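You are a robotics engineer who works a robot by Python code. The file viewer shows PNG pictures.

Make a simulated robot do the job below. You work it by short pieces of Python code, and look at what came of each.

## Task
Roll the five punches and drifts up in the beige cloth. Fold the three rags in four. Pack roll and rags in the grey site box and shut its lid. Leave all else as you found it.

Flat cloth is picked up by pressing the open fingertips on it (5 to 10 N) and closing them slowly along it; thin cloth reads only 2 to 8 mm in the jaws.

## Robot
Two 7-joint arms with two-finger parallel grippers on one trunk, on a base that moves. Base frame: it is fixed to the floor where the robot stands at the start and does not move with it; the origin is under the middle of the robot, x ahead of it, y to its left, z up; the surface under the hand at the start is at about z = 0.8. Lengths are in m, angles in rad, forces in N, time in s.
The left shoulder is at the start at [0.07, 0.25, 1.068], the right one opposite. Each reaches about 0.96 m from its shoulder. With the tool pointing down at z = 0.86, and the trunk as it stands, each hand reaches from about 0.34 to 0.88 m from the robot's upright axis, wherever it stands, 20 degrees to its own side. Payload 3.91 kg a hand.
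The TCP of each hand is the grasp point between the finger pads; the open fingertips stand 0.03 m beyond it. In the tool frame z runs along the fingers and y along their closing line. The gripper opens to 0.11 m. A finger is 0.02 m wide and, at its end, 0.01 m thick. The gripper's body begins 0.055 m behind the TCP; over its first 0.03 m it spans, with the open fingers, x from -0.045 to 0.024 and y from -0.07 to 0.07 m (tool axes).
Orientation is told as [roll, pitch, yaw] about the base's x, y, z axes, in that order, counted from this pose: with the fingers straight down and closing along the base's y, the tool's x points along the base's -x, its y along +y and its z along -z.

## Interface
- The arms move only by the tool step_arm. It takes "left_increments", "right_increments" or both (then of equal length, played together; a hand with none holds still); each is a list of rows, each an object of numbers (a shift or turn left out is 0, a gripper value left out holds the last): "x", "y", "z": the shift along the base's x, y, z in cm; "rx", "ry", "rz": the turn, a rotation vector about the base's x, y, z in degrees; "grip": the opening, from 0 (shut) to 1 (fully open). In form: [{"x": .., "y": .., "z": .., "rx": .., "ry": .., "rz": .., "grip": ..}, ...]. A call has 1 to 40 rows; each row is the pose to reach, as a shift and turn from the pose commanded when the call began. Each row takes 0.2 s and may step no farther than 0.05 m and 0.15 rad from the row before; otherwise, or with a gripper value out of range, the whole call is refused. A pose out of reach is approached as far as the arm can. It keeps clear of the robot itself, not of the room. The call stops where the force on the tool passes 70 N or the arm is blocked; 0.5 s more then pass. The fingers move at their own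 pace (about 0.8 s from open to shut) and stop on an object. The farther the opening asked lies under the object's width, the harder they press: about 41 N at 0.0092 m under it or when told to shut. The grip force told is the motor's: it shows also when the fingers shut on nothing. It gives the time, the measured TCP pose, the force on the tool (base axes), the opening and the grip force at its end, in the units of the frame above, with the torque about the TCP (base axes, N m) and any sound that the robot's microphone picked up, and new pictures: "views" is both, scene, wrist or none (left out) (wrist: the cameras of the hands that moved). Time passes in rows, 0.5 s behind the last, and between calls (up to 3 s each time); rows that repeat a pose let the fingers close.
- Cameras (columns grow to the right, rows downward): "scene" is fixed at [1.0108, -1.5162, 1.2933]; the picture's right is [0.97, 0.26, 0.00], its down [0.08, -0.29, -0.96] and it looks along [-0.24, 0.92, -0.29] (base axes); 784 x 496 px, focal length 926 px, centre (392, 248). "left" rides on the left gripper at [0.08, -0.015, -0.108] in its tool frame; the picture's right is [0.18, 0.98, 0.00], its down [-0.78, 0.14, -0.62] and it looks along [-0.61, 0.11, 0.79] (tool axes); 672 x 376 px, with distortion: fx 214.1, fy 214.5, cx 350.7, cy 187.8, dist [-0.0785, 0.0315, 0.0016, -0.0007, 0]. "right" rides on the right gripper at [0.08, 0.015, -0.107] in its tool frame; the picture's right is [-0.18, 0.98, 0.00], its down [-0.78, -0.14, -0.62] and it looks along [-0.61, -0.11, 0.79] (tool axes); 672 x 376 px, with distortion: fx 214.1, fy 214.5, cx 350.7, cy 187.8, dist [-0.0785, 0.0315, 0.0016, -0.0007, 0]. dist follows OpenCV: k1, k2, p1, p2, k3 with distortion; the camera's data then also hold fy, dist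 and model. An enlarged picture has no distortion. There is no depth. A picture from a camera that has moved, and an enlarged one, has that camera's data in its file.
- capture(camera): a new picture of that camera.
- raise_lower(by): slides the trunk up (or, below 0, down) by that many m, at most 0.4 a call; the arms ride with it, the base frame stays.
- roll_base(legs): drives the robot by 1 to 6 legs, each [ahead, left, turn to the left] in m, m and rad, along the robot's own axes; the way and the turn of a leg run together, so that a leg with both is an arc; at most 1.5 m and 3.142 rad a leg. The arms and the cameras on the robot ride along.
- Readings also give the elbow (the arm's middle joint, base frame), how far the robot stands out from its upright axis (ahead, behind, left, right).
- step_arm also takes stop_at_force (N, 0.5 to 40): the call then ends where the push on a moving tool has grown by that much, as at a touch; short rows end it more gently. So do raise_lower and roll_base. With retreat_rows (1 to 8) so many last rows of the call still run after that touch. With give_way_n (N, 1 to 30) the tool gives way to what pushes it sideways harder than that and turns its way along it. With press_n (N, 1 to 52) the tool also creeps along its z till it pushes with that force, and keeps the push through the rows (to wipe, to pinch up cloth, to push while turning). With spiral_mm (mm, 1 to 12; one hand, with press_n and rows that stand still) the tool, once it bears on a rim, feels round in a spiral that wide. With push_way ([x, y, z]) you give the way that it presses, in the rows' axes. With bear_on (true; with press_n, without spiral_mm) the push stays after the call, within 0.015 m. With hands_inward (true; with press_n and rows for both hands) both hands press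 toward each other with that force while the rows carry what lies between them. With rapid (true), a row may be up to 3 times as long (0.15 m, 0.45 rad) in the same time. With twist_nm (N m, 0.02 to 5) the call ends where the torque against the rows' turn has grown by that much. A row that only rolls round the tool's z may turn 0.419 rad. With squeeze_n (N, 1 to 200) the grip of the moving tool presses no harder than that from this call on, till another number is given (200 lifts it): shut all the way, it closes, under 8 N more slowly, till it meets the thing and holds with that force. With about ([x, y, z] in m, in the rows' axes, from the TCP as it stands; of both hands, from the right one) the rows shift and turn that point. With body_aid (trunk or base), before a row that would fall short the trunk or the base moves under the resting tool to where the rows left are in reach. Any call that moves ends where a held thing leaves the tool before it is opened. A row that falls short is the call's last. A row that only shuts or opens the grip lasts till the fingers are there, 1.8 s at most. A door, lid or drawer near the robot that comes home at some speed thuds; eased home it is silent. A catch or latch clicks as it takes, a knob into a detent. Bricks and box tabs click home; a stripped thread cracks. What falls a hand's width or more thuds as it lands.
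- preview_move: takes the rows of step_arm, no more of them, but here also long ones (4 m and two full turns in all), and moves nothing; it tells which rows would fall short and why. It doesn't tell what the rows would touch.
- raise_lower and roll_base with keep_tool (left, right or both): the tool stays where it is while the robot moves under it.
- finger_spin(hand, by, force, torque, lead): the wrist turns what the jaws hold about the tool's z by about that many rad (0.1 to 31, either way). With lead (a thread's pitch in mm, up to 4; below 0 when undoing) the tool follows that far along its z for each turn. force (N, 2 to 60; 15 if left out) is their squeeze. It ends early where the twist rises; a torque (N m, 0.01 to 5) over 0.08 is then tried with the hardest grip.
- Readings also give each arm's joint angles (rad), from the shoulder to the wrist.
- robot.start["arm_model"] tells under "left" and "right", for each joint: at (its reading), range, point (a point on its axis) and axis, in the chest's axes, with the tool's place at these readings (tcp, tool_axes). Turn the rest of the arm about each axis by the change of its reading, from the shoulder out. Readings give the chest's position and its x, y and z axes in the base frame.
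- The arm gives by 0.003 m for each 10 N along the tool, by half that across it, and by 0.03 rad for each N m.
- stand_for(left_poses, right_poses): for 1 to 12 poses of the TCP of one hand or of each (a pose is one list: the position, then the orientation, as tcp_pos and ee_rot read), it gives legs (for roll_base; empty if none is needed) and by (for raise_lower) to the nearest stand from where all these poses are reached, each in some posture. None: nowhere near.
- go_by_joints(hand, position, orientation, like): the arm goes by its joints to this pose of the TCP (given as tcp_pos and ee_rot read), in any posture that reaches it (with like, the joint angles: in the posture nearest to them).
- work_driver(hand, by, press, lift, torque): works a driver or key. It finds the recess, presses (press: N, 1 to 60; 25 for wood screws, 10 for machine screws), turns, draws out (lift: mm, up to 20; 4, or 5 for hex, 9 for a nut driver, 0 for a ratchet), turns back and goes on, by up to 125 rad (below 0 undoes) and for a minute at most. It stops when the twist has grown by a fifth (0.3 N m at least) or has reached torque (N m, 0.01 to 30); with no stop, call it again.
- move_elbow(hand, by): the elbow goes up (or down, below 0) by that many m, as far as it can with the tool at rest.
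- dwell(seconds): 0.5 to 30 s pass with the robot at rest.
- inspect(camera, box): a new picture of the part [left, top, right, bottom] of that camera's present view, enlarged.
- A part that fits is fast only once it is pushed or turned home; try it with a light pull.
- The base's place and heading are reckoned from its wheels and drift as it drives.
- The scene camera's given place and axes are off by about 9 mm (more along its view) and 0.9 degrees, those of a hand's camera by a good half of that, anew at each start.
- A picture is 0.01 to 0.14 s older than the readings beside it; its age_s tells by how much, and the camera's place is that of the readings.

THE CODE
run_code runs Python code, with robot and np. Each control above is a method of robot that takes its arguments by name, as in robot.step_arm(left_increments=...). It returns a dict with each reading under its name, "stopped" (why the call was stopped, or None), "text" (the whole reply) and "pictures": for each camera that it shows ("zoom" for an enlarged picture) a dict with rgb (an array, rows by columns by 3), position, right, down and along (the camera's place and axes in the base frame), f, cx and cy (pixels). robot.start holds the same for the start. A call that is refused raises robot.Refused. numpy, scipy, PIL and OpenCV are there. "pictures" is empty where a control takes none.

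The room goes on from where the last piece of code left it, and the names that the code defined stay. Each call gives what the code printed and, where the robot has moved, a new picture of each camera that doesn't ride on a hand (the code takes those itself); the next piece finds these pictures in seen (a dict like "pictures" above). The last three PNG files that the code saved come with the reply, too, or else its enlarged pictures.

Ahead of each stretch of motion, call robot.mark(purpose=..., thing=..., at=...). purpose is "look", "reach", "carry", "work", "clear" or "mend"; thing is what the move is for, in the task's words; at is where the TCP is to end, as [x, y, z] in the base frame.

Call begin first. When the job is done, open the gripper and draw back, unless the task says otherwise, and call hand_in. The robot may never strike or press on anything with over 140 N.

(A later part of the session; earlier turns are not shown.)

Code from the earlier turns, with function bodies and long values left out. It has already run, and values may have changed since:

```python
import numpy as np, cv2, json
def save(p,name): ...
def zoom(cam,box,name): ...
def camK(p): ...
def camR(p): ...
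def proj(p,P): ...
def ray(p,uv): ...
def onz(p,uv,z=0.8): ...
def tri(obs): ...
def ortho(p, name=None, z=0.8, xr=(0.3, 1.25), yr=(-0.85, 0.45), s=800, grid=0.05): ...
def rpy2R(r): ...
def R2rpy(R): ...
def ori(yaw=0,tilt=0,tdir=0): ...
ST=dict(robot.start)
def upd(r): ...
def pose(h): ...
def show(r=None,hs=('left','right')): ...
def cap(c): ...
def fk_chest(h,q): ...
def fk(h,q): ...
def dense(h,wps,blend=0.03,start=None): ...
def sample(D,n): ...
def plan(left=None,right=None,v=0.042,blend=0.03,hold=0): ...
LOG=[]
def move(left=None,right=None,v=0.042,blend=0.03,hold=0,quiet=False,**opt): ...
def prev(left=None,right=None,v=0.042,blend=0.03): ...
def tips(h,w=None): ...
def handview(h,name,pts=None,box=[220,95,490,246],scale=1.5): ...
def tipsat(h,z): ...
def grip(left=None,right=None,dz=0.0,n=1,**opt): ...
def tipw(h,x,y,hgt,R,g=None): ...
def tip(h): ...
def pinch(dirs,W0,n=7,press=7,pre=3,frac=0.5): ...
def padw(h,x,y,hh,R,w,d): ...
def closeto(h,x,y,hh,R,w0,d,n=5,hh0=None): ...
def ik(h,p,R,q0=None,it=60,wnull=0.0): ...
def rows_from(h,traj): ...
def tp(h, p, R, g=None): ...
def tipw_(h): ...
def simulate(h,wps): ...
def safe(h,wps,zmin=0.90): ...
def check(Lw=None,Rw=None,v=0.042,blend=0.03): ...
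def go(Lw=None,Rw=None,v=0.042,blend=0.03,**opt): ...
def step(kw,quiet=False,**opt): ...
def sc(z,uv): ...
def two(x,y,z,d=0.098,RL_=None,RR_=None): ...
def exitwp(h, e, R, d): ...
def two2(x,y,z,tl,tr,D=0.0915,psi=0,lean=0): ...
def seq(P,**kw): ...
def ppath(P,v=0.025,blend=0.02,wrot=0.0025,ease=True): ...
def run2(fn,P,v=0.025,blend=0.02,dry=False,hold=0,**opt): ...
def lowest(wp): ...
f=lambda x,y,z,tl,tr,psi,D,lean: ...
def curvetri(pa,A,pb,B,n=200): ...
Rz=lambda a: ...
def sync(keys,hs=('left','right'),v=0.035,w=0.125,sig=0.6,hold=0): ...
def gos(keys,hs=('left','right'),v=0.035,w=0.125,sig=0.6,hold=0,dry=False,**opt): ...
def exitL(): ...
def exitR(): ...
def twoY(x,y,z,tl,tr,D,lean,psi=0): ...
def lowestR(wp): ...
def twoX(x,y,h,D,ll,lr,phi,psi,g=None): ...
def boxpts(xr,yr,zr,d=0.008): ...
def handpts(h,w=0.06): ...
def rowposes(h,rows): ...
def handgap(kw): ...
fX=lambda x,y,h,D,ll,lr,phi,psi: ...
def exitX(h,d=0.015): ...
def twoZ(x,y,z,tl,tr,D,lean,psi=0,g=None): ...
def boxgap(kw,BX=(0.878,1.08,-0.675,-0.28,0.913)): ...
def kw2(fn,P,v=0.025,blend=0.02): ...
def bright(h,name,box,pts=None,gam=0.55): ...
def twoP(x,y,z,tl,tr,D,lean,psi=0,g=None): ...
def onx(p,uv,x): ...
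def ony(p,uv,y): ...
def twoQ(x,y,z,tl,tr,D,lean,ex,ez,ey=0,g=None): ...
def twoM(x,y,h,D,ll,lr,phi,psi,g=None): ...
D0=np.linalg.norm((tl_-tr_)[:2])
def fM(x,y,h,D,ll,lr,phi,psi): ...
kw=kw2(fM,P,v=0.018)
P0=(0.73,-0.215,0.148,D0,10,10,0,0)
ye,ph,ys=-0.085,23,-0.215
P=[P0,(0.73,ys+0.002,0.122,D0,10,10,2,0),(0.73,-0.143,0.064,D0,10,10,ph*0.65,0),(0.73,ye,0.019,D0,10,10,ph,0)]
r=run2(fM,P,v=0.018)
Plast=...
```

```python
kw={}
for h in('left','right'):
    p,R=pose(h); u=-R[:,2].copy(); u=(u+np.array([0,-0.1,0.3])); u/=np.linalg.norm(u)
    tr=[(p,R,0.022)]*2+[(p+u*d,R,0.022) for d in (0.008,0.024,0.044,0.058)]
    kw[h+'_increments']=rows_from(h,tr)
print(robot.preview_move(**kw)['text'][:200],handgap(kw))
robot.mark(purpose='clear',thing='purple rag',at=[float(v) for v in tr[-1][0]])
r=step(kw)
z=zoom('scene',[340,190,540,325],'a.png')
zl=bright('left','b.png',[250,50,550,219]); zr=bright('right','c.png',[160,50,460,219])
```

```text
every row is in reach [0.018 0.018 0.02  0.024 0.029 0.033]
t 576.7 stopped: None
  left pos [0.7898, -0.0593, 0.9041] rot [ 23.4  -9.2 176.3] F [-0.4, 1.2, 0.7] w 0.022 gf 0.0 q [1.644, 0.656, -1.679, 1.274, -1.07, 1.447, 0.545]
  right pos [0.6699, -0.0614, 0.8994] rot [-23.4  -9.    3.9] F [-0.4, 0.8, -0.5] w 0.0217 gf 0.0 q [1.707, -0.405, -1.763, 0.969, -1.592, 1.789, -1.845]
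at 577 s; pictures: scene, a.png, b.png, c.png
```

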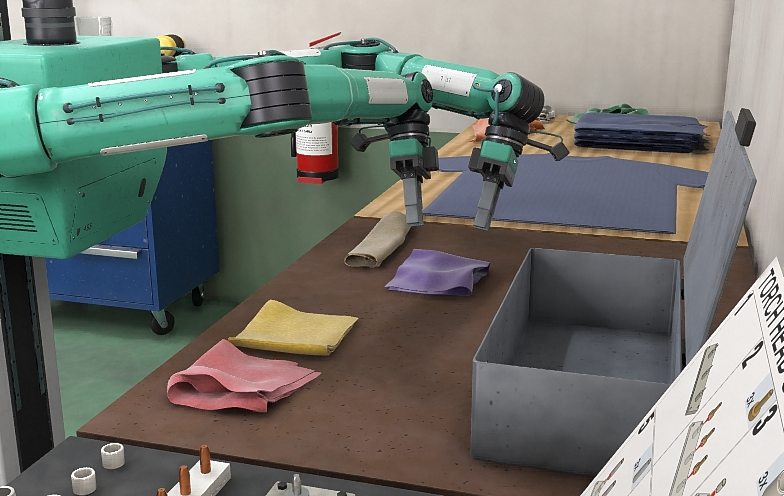

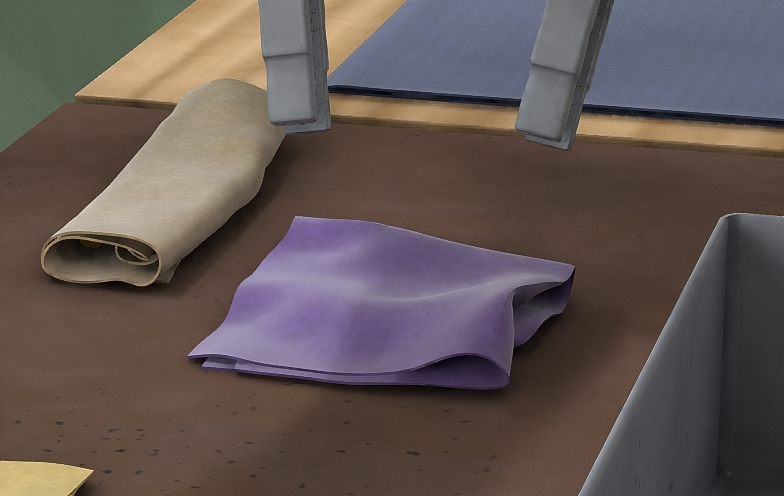

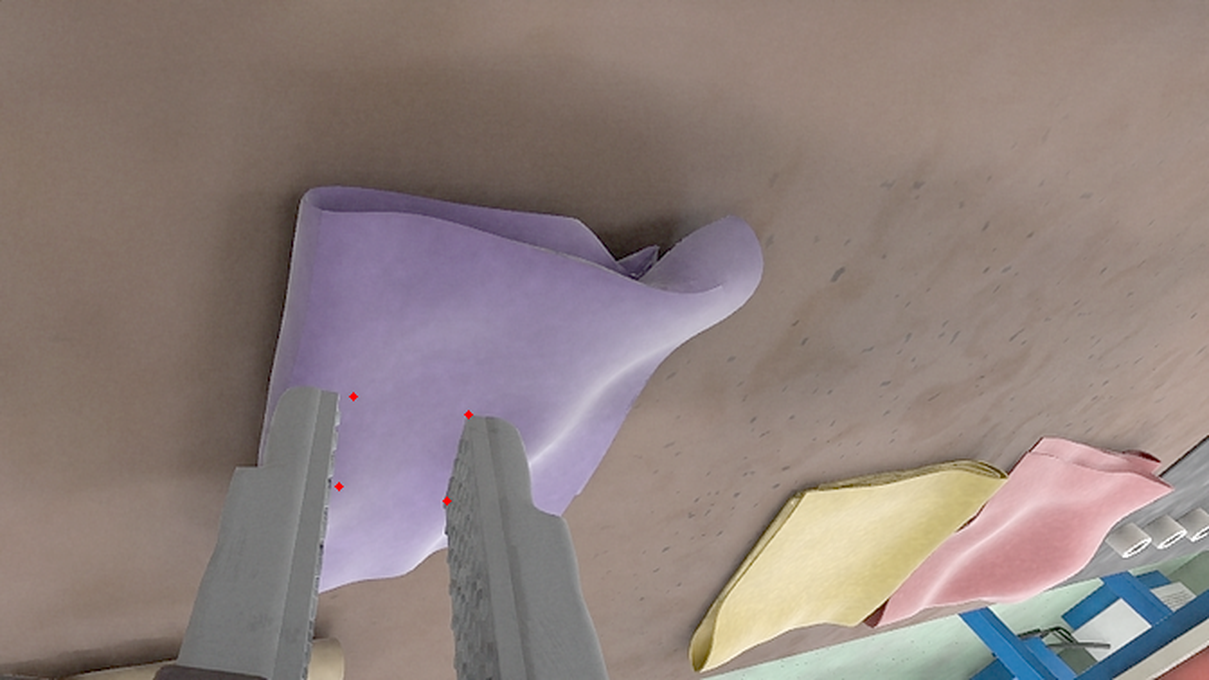

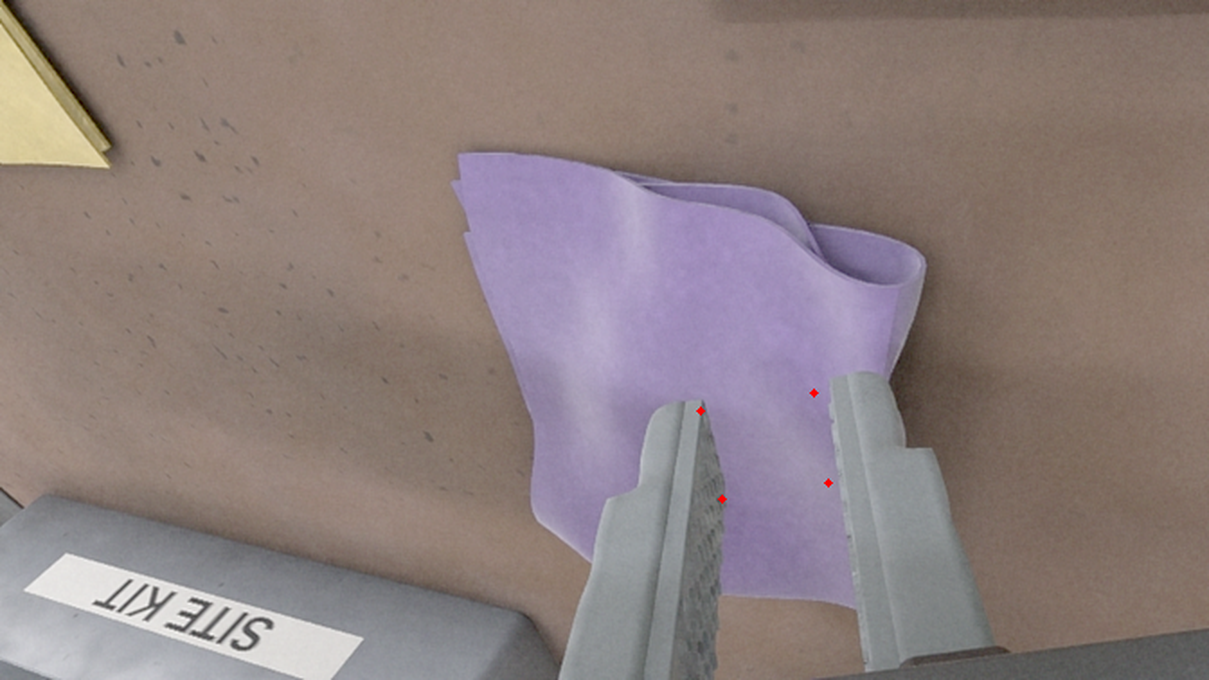

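```python
z=zoom('scene',[155,290,365,423],'a.png')
z2=zoom('scene',[450,90,784,490],'b.png')
print(ST.get('stands out'), {k:ST[k] for k in ST if 'stand' in k or 'robot' in k or 'trunk' in k or 'chest' in k})
print(LOG[-1])
```

```text
[0.81, 0.29, 0.56, 0.33] {'trunk travel left (down, up)': [-0.508, 0.432], 'robot x, y, heading': [0.1052, -0.2731, -0.001], 'stands out': [0.81, 0.29, 0.56, 0.33], 'chest position': [0.1094, -0.2667, 1.0726], 'chest axes': [[1.0, -0.0021, -0.0046], [0.002, 1.0, -0.002], [0.0046, 0.002, 1.0]]}
t: 576.7
left_tcp_pos: [0.7898, -0.0593, 0.9041]
left_ee_rot: [0.409, -0.161, 3.077]
left_force: [-0.4, 1.2, 0.7]
left_moment: [-0.09, -0.09, 0.05]
left_grip_width: 0.022
left_gripper_force: 0.0
left_joint angles: [1.644, 0.656, -1.679, 1.274, -1.07, 1.447, 0.545]
left_elbow: [0.5039, 0.2091, 1.095]
right_tcp_pos: [0.6699, -0.0614, 0.8994]
right_ee_rot: [-0.409, -0.157, 0.068]
right_force: [-0.4, 0.8, -0.5]
right_moment: [-0.14, -0.06, 0.01]
right_grip_width: 0.0217
right_gripper_force: 0.0
right_joint angles: [1.707, -0.405, -1.763, 0.969, -1.592, 1.789, -1.845]
right_elbow: [0.5308, -0.3438, 1.1181]
left joints allow a turn about the tool's z of: [3.491, -2.793]
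right joints allow a turn about the tool's z of: [4.887, -1.047]
trunk travel left (down, up): [-0.508, 0.432]
robot x, y, heading: [0.1052, -0.2731, -0.001]
stands out: [0.81, 0.29, 0.56, 0.33]
chest position: [0.1094, -0.2667, 1.0726]
chest axes: [[1.0, -0.0021, -0.0046], [0.002, 1.0, -0.002], [0.0046, 0.002, 1.0]]
stops so far: 1
at 577 s; pictures: a.png, b.png
```

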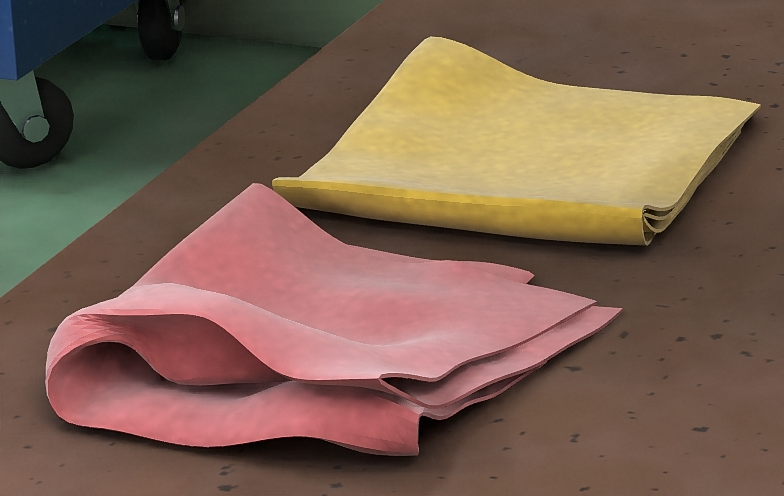

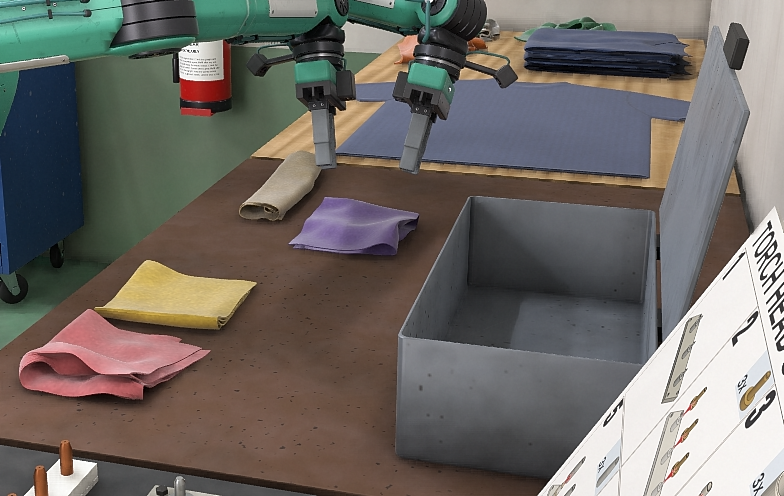

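```python
k1=(tipw('left',0.76,0.03,0.11,ori(160,10,200),0.05),tipw('right',0.62,-0.24,0.11,ori(-30,8,-20),0.05))
k2=(tipw('left',0.64,0.13,0.15,ori(110,0,0),0.09),tipw('right',0.535,-0.56,0.085,ori(-90,0,0),0.06))
keys=[k1,k2]; kw=sync(keys,v=0.04); print(handgap(kw).min())
robot.mark(purpose='reach',thing='pink rag',at=[float(v) for v in k2[1][0]])
r=gos(keys,v=0.04)
if r is not None:
    pr=cap('right'); zr=bright('right','b.png',[200,20,540,211],gam=0.8)
    o3=ortho(pr,'c.png',0.808,(0.46,0.70),(-0.68,-0.30),2400,0.02)
```

```text
0.035
t 580.3 stopped: None
  left pos [0.6399, 0.1306, 0.982] rot [ -0.1   0.3 110. ] F [-0.2, 0.7, 0.3] w 0.0902 gf 0.1 q [1.895, 1.185, -1.709, 1.855, -1.41, 1.686, -0.548]
  right pos [0.5348, -0.56, 0.9139] rot [  0.1  -0.1 -89.9] F [-0.2, 0.4, -0.1] w 0.0598 gf 0.1 q [1.703, 1.175, -1.623, 2.274, -1.491, 1.59, -0.475]
at 580 s; pictures: scene, b.png, c.png
```

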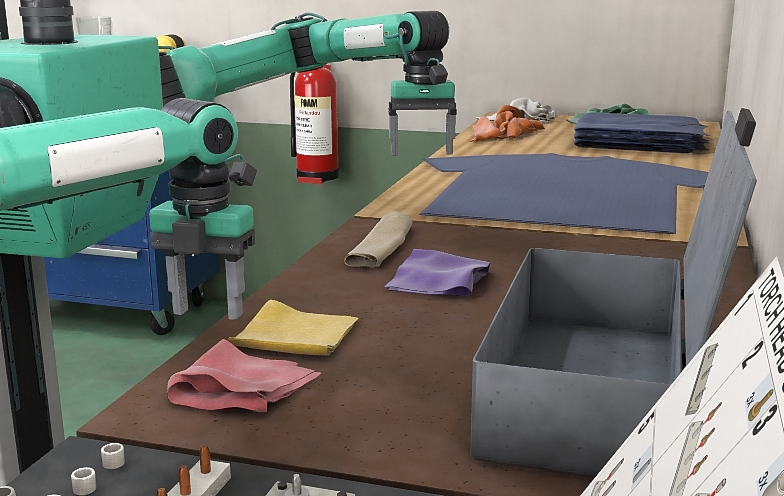

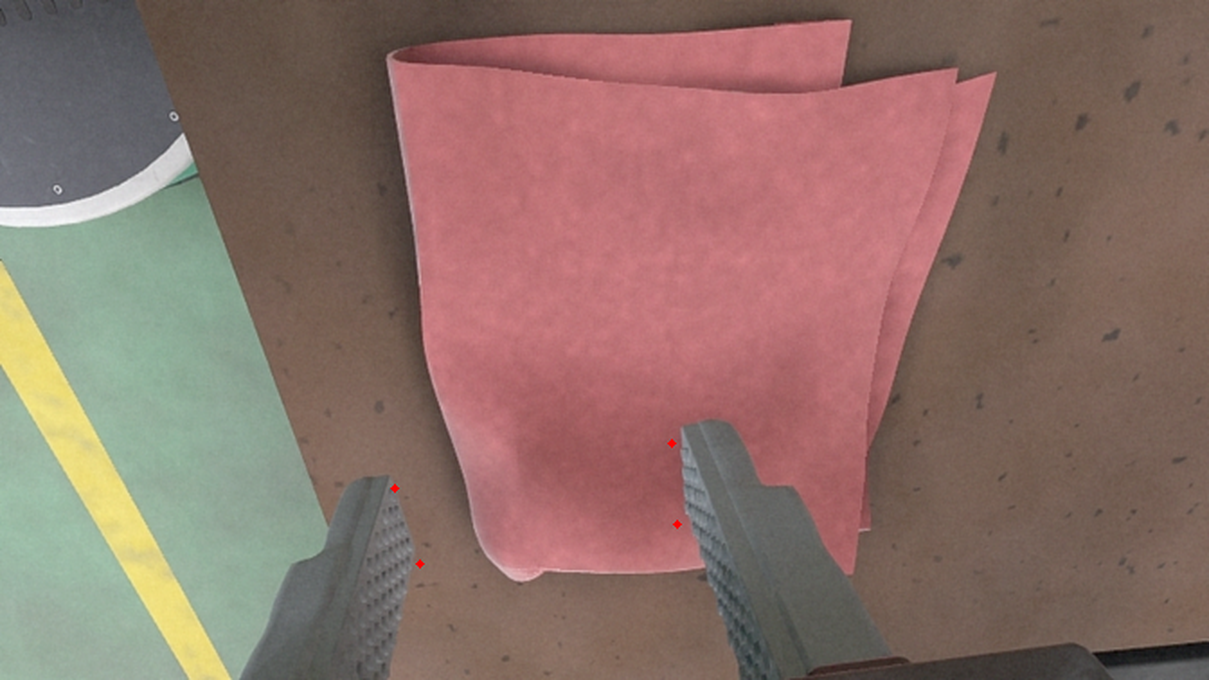

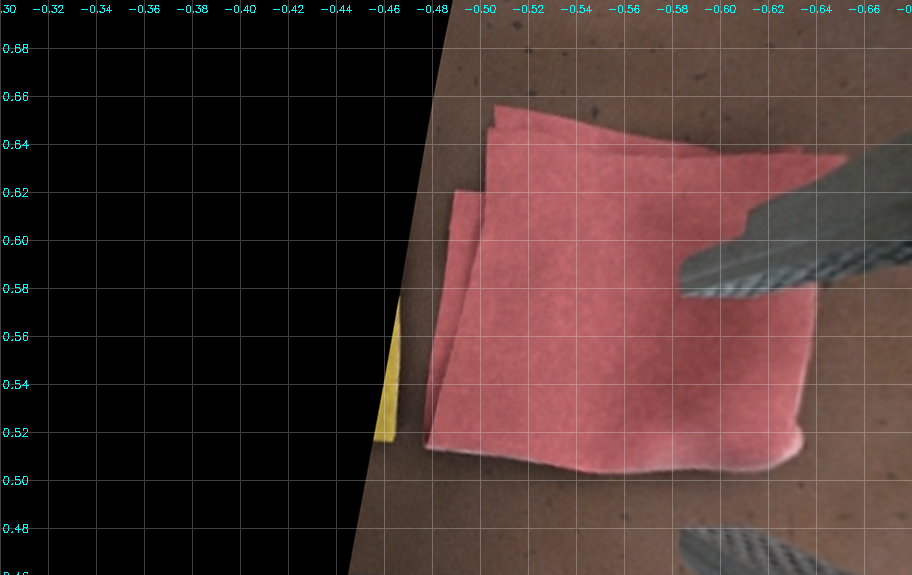

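```python
k=1209/zr['rgb'].shape[1]
print('corner',tri([(z,(256,184)),(zr,(390/k,55/k))]))
print('top +y end',tri([(z,(597,301)),(zr,(956/k,70/k))]),tri([(z,(622,308)),(zr,(996/k,73/k))]),'bottom',tri([(z,(533,272)),(zr,(851/k,20/k))]))
print('top -y end',tri([(z,(432,380)),(zr,(853/k,572/k))]))
for uv in [(230,203),(200,227),(170,253),(140,282),(110,298),(75,313)]:
    print(uv,np.round(onx(z,uv,0.512),4),np.round(onx(z,uv,0.520),4))
for uv in [(395,100),(410,200),(422,300),(432,380),(460,470)]:
    print(uv,np.round(onz(zr,(uv[0]/k,uv[1]/k),0.815),4),np.round(onz(zr,(uv[0]/k,uv[1]/k),0.825),4))
print(zr['position'])
z4=zoom('scene',[160,332,260,412],'a.png')
```

```text
corner (array([ 0.512 , -0.4788,  0.8181]), [0.0044705355927634185, 0.004470535592763418])
top +y end (array([ 0.6467, -0.5059,  0.8025]), [0.0030766834547440816, 0.003076683454744143]) (array([ 0.6565, -0.5083,  0.8023]), [0.0031640648077764025, 0.0031640648077765703]) bottom (array([ 0.6194, -0.4917,  0.8039]), [0.0038256484936997678, 0.003825648493699785])
top -y end (array([ 0.6316, -0.6337,  0.8296]), [0.004612375950338728, 0.004612375950338878])
(230, 203) [ 0.512  -0.5099  0.824 ] [ 0.52   -0.526   0.8315]
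(200, 227) [ 0.512  -0.5333  0.8249] [ 0.52   -0.5491  0.8324]
(170, 253) [ 0.512  -0.556   0.8251] [ 0.52   -0.5714  0.8326]
(140, 282) [ 0.512  -0.5781  0.8243] [ 0.52   -0.5931  0.8318]
(110, 298) [ 0.512  -0.5988  0.8277] [ 0.52   -0.6135  0.8352]
(75, 313) [ 0.512  -0.6218  0.8328] [ 0.52   -0.6362  0.8402]
(395, 100) [[ 0.5144 -0.4855  0.815 ]] [[ 0.516  -0.4852  0.825 ]]
(410, 200) [[ 0.5119 -0.5064  0.815 ]] [[ 0.5137 -0.5051  0.825 ]]
(422, 300) [[ 0.5083 -0.5305  0.815 ]] [[ 0.5102 -0.528   0.825 ]]
(432, 380) [[ 0.505  -0.5529  0.815 ]] [[ 0.5071 -0.5493  0.825 ]]
(460, 470) [[ 0.506  -0.5831  0.815 ]] [[ 0.5081 -0.5781  0.825 ]]
[ 0.5486 -0.4789  1.0221]
at 580 s; pictures: a.png
```

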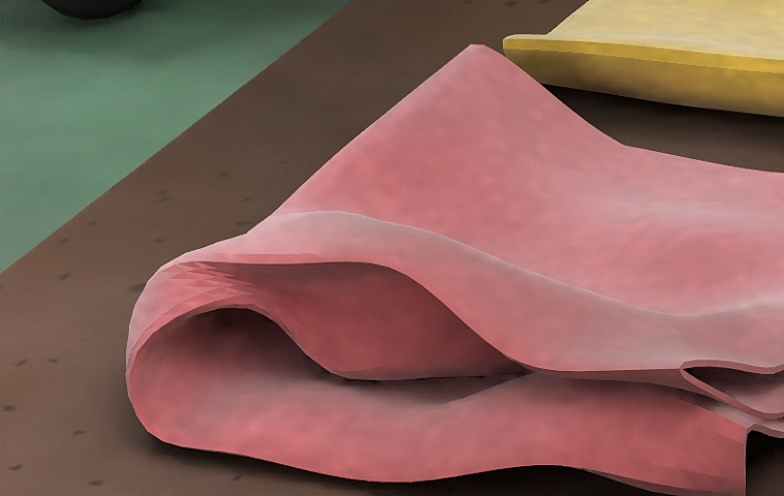

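```python
Rg=ori(-96,8,-6)
k1=(tipw('right',0.5135,-0.552,0.04,Rg,0.036),); k2=(tipw('right',0.5145,-0.552,0.008,Rg,0.036),)
robot.mark(purpose='reach',thing='pink rag',at=[float(v) for v in k2[0][0]])
r=gos([k1,k2],hs=('right',),v=0.02)
if r is not None:
    zr=bright('right','b.png',[240,70,470,199],gam=0.8); z4=zoom('scene',[150,320,300,420],'a.png')
```

```text
t 582.6 stopped: None
  right pos [0.5106, -0.5511, 0.8361] rot [  8.3  -0.1 -96. ] F [0.0, 0.5, -0.3] w 0.0357 gf 0.1 q [1.536, 1.206, -1.707, 2.417, -1.85, 1.435, -0.232]
at 583 s; pictures: scene, b.png, a.png
```

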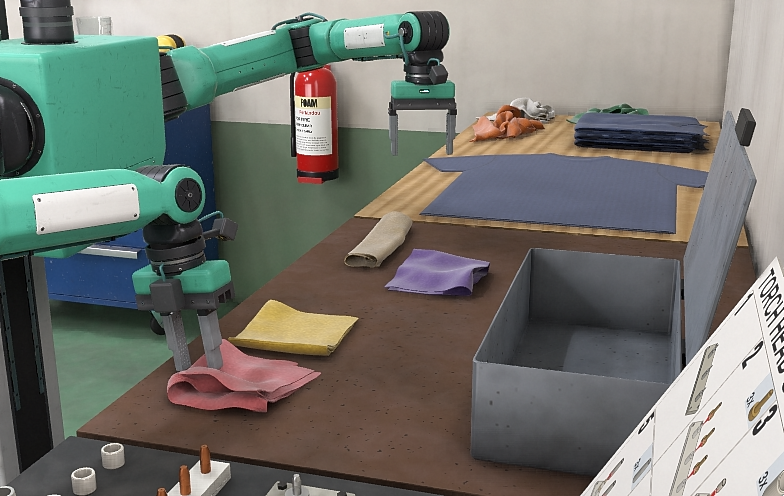

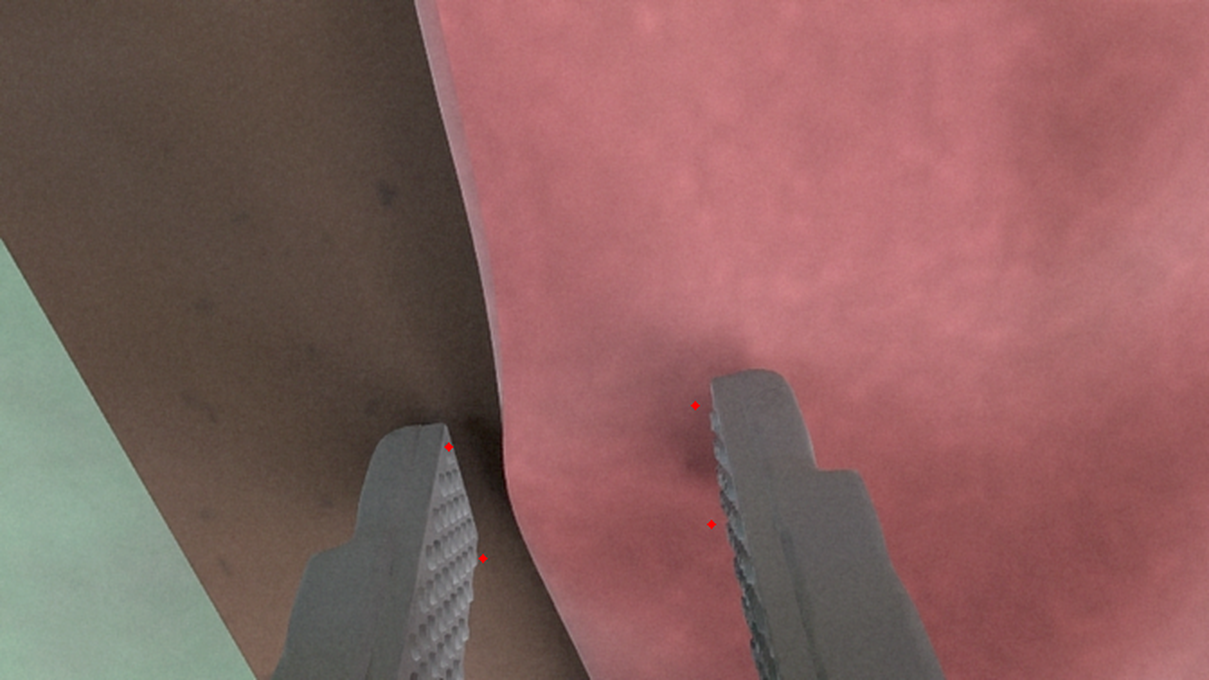

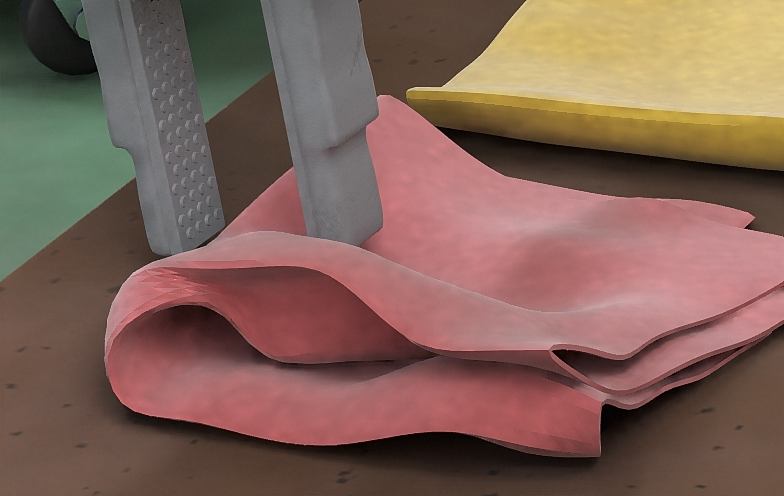

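```python
robot.mark(purpose='work',thing='pink rag',at=[0.524,-0.553,0.833])
d=(np.cos(np.radians(-6)),np.sin(np.radians(-6)))
r=pinch({'right':d},0.036,n=4,press=3,pre=2,frac=0.45)
zr=bright('right','b.png',[240,40,470,169],gam=0.8); z4=zoom('scene',[150,320,330,420],'a.png')
```

```text
t 584.5 stopped: None
  right pos [0.5259, -0.5523, 0.8379] rot [  8.5  -0.1 -96.1] F [0.9, 0.1, 7.1] w 0.0043 gf 40.8 q [1.538, 1.19, -1.696, 2.375, -1.838, 1.433, -0.26]
at 585 s; pictures: scene, b.png, a.png
```

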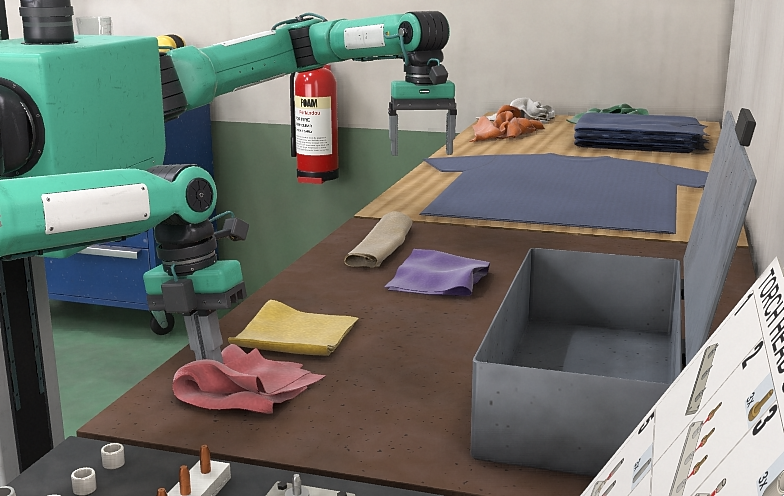

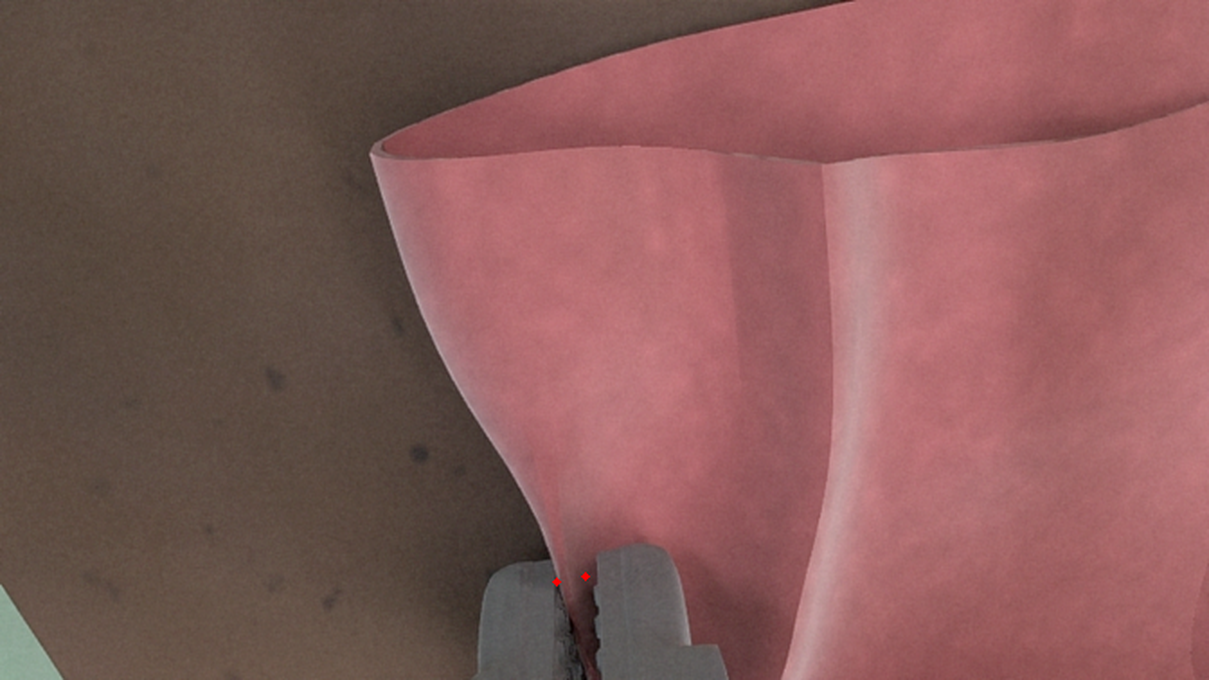

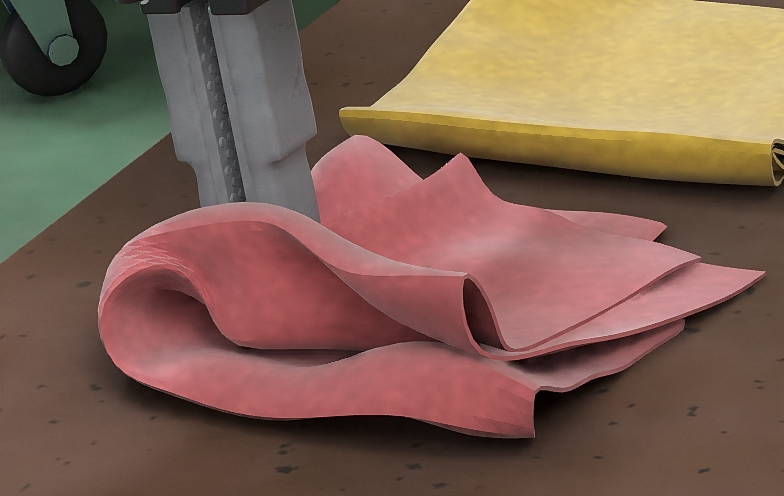

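```python
k1=(tipw('right',0.540,-0.554,0.05,ori(-96,4,-6),0.0),); k2=(tipw('right',0.575,-0.558,0.11,ori(-98,0,0),0.0),); k3=(tipw('right',0.61,-0.56,0.165,ori(-105,0,0),0.0),)
robot.mark(purpose='carry',thing='pink rag',at=[float(v) for v in k3[0][0]])
r=gos([k1,k2,k3],hs=('right',),v=0.02)
```

```text
t 587.2 stopped: None
  right pos [0.6094, -0.5605, 0.9907] rot [  -0.4    0.  -104.7] F [0.0, 0.7, -0.4] w 0.0025 gf 40.8 q [1.775, 1.038, -1.52, 2.007, -1.375, 1.731, -0.328]
at 587 s; pictures: scene
```

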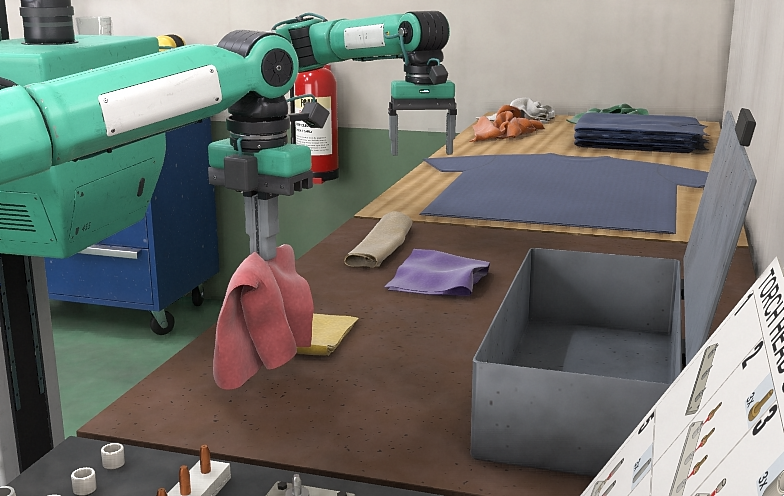

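```python
zr=bright('right','b.png',[220,40,490,192],gam=0.8); z4=zoom('scene',[150,210,430,410],'a.png')
```

```text
at 589 s; pictures: b.png, a.png
```

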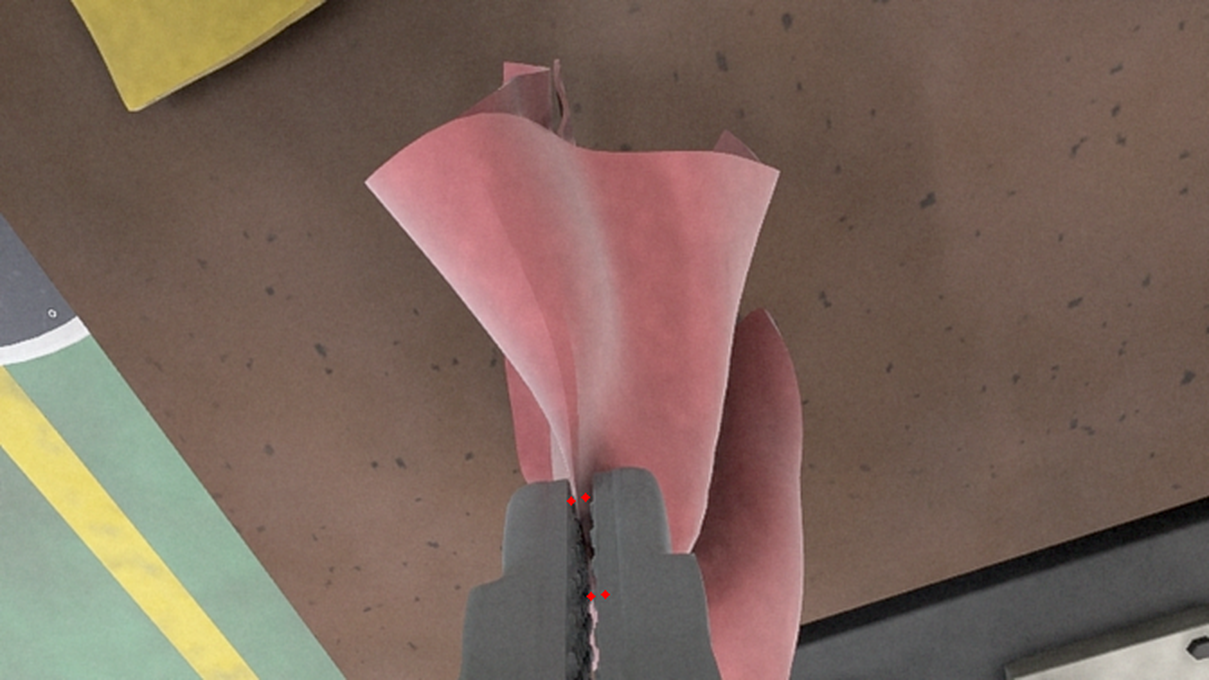

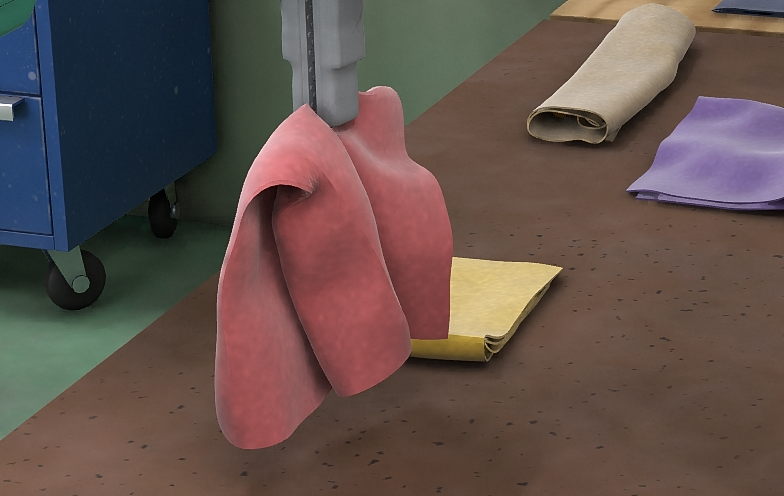

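```python
am=robot.start['arm_model']
for h in('left','right'):
    print(h,[ (np.round(j['range'],2).tolist()) for j in am[h]['joints']] if 'joints' in am[h] else am[h])
z5=zoom('scene',[190,230,340,400],'a.png')
zr=bright('right','b.png',[250,50,450,162],gam=0.8)
```

```text
left {'at': [1.82911, 0.60301, -1.55142, 1.64654, -1.35106, 1.71217, -2.07834], 'range': [[-1.15192, 2.96706], [-0.40143, 2.56563], [-2.56563, 2.56563], [0.03491, 2.51327], [-2.86234, 2.86234], [-2.00713, 2.00713], [-3.00197, 3.00197]], 'point': [[0.0656, 0.175, 0.0005], [0.0656, 0.2506, 0.0005], [0.161, 0.3187, 0.0261], [0.3946, 0.4611, 0.0892], [0.4682, 0.3689, 0.1114], [0.5892, 0.1515, 0.1491], [0.5899, 0.1513, 0.0941]], 'axis': [[0.0, -1.0, 0.0006], [-0.2595, 0.0006, 0.9657], [-0.7954, -0.5673, -0.2134], [0.2701, -0.0165, -0.9627], [-0.4809, 0.8639, -0.1497], [0.873, 0.4876, 0.0101], [-0.0131, 0.0028, 0.9999]], 'slides': [False, False, False, False, False, False, False], 'tcp': [0.5917, 0.151, -0.0409], 'tool_axes': [[-0.9999, -0.0019, -0.0131], [-0.0019, 1.0, -0.0028], [0.0131, -0.0028, -0.9999]]}
right {'at': [1.92108, 0.92764, -1.7085, 1.63188, -1.35577, 1.6996, -2.42932], 'range': [[-1.15192, 2.96706], [-0.40143, 2.56563], [-2.56563, 2.56563], [0.03491, 2.51327], [-2.86234, 2.86234], [-2.00713, 2.00713], [-3.00197, 3.00197]], 'point': [[0.0656, -0.1738, 0.0007], [0.0656, -0.2494, 0.0008], [0.133, -0.3454, 0.0258], [0.3063, -0.5575, 0.0871], [0.408, -0.4968, 0.1072], [0.598, -0.3353, 0.1407], [0.5984, -0.3354, 0.0857]], 'axis': [[0.0, -1.0, 0.0006], [0.3471, -0.0006, -0.9378], [0.5624, -0.8001, 0.2086], [-0.2407, 0.083, 0.967], [0.7552, 0.6418, 0.1329], [-0.647, 0.7625, -0.0058], [0.0073, -0.0015, -1.0]], 'slides': [False, False, False, False, False, False, False], 'tcp': [0.5994, -0.3356,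 -0.0493], 'tool_axes': [[-0.9999, 0.0086, -0.0073], [0.0086, 1.0, -0.0014], [0.0073, -0.0015, -1.0]]}
at 589 s; pictures: a.png, b.png
```

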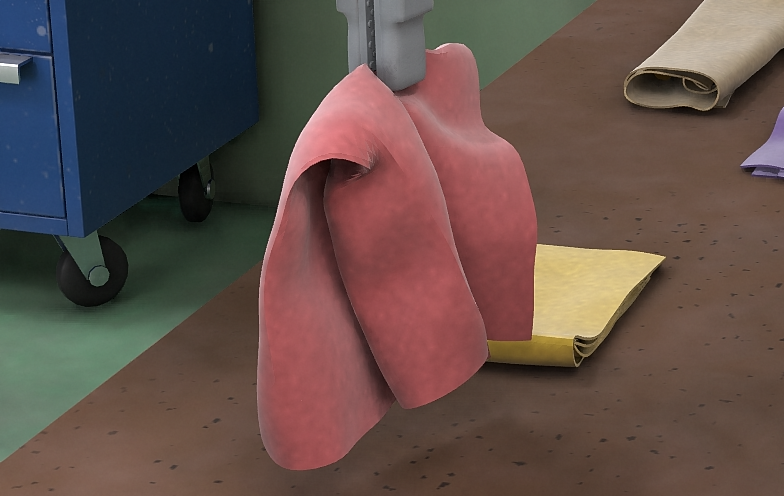

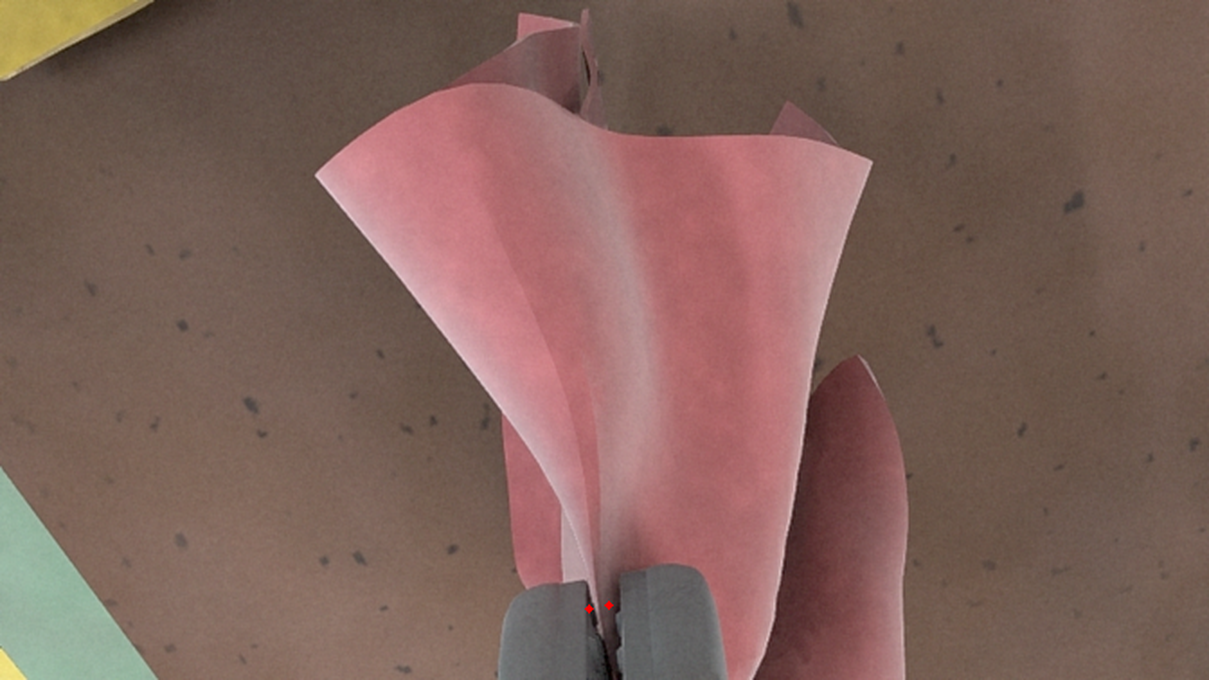

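```python
K=[(tipw('right',0.70,-0.572,0.160,ori(-96,0,0),0.0),),(tipw('right',0.745,-0.575,0.135,ori(-92,2,0),0.0),),(tipw('right',0.735,-0.575,0.112,ori(-92,4,0),0.0),),(tipw('right',0.665,-0.575,0.062,ori(-92,16,0),0.0),),(tipw('right',0.585,-0.575,0.02,ori(-92,25,0),0.0),)]
robot.mark(purpose='mend',thing='pink rag',at=[float(v) for v in K[-1][0][0]])
r=gos(K,hs=('right',),v=0.018)
if r is not None:
    zr=bright('right','b.png',[230,20,570,211],gam=0.8); z4=zoom('scene',[190,310,400,440],'a.png')
```

```text
t 594.1 stopped: None
  right pos [0.5722, -0.5753, 0.8457] rot [ 25.    1.1 -92. ] F [-0.1, 0.1, 1.5] w 0.0025 gf 40.5 q [1.484, 1.278, -1.662, 2.381, -2.122, 1.285, -0.342]
at 594 s; pictures: scene, b.png, a.png
```

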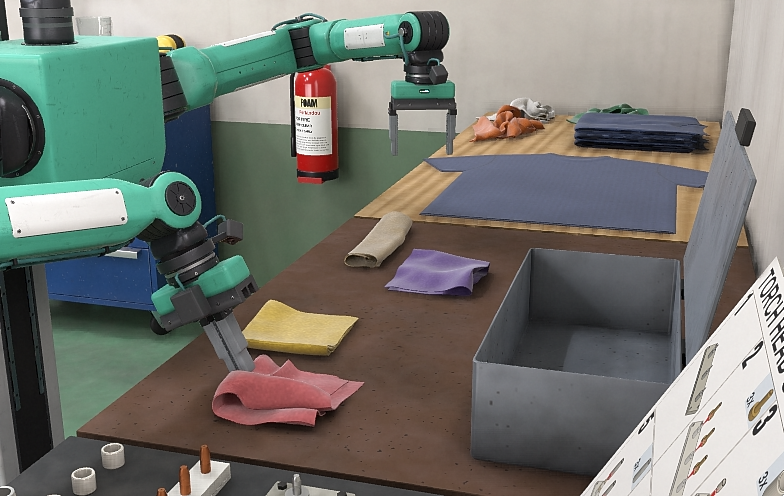

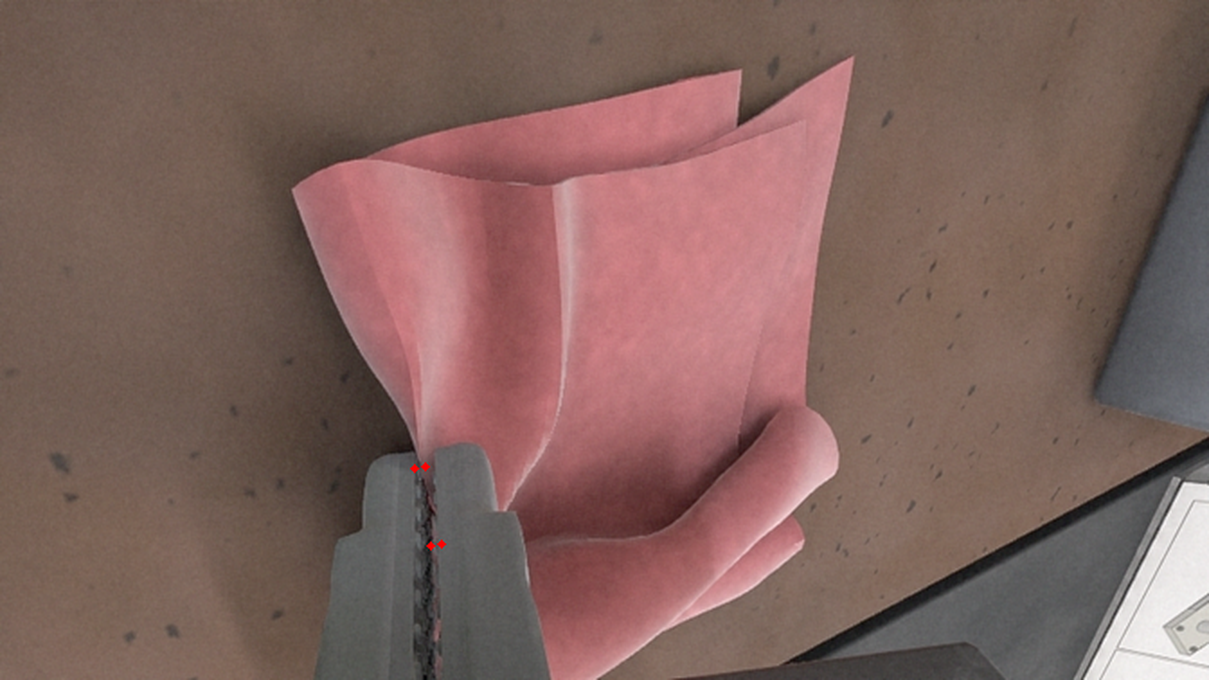

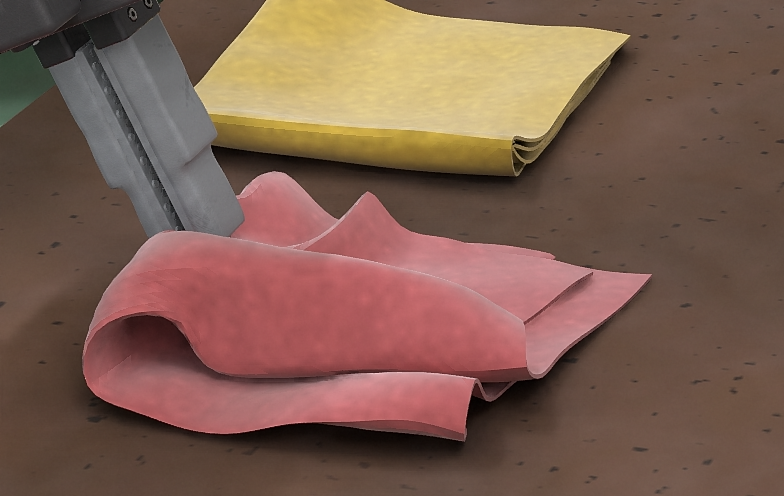

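```python
Rdg,e=tri([(z4,sc(z4,(369,192))),(zr,np.array((560,184))/1.8)]); print(Rdg,e)
p,R=pose('right')
keys=[((p-R[:,2]*0.002,R,0.024),),((p-R[:,2]*0.04,R,0.024),),(tipw('right',Rdg[0]-0.003,Rdg[1]-0.015,0.06,ori(-92,0,0),0.03),)]
kw=sync(keys,('right',),v=0.025)
kw['right_increments']=rows_from('right',[(p,R,0.024)])+kw['right_increments']
print(robot.preview_move(**kw)['text'][:200])
robot.mark(purpose='mend',thing='pink rag',at=[float(v) for v in keys[-1][0][0]])
r=step(kw)
zr=bright('right','b.png',[200,20,540,211],gam=0.8); z4=zoom('scene',[190,310,400,440],'a.png')
```

```text
[ 0.6232 -0.5228  0.8195] [0.002319200637672219, 0.0023192006376725363]
every row is in reach
t 597.0 stopped: None
  right pos [0.6207, -0.539, 0.8877] rot [  0.   -0.1 -91.8] F [-0.1, 0.5, -0.4] w 0.0295 gf 0.0 q [1.616, 0.997, -1.606, 2.023, -1.552, 1.562, -0.515]
at 597 s; pictures: scene, b.png, a.png
```

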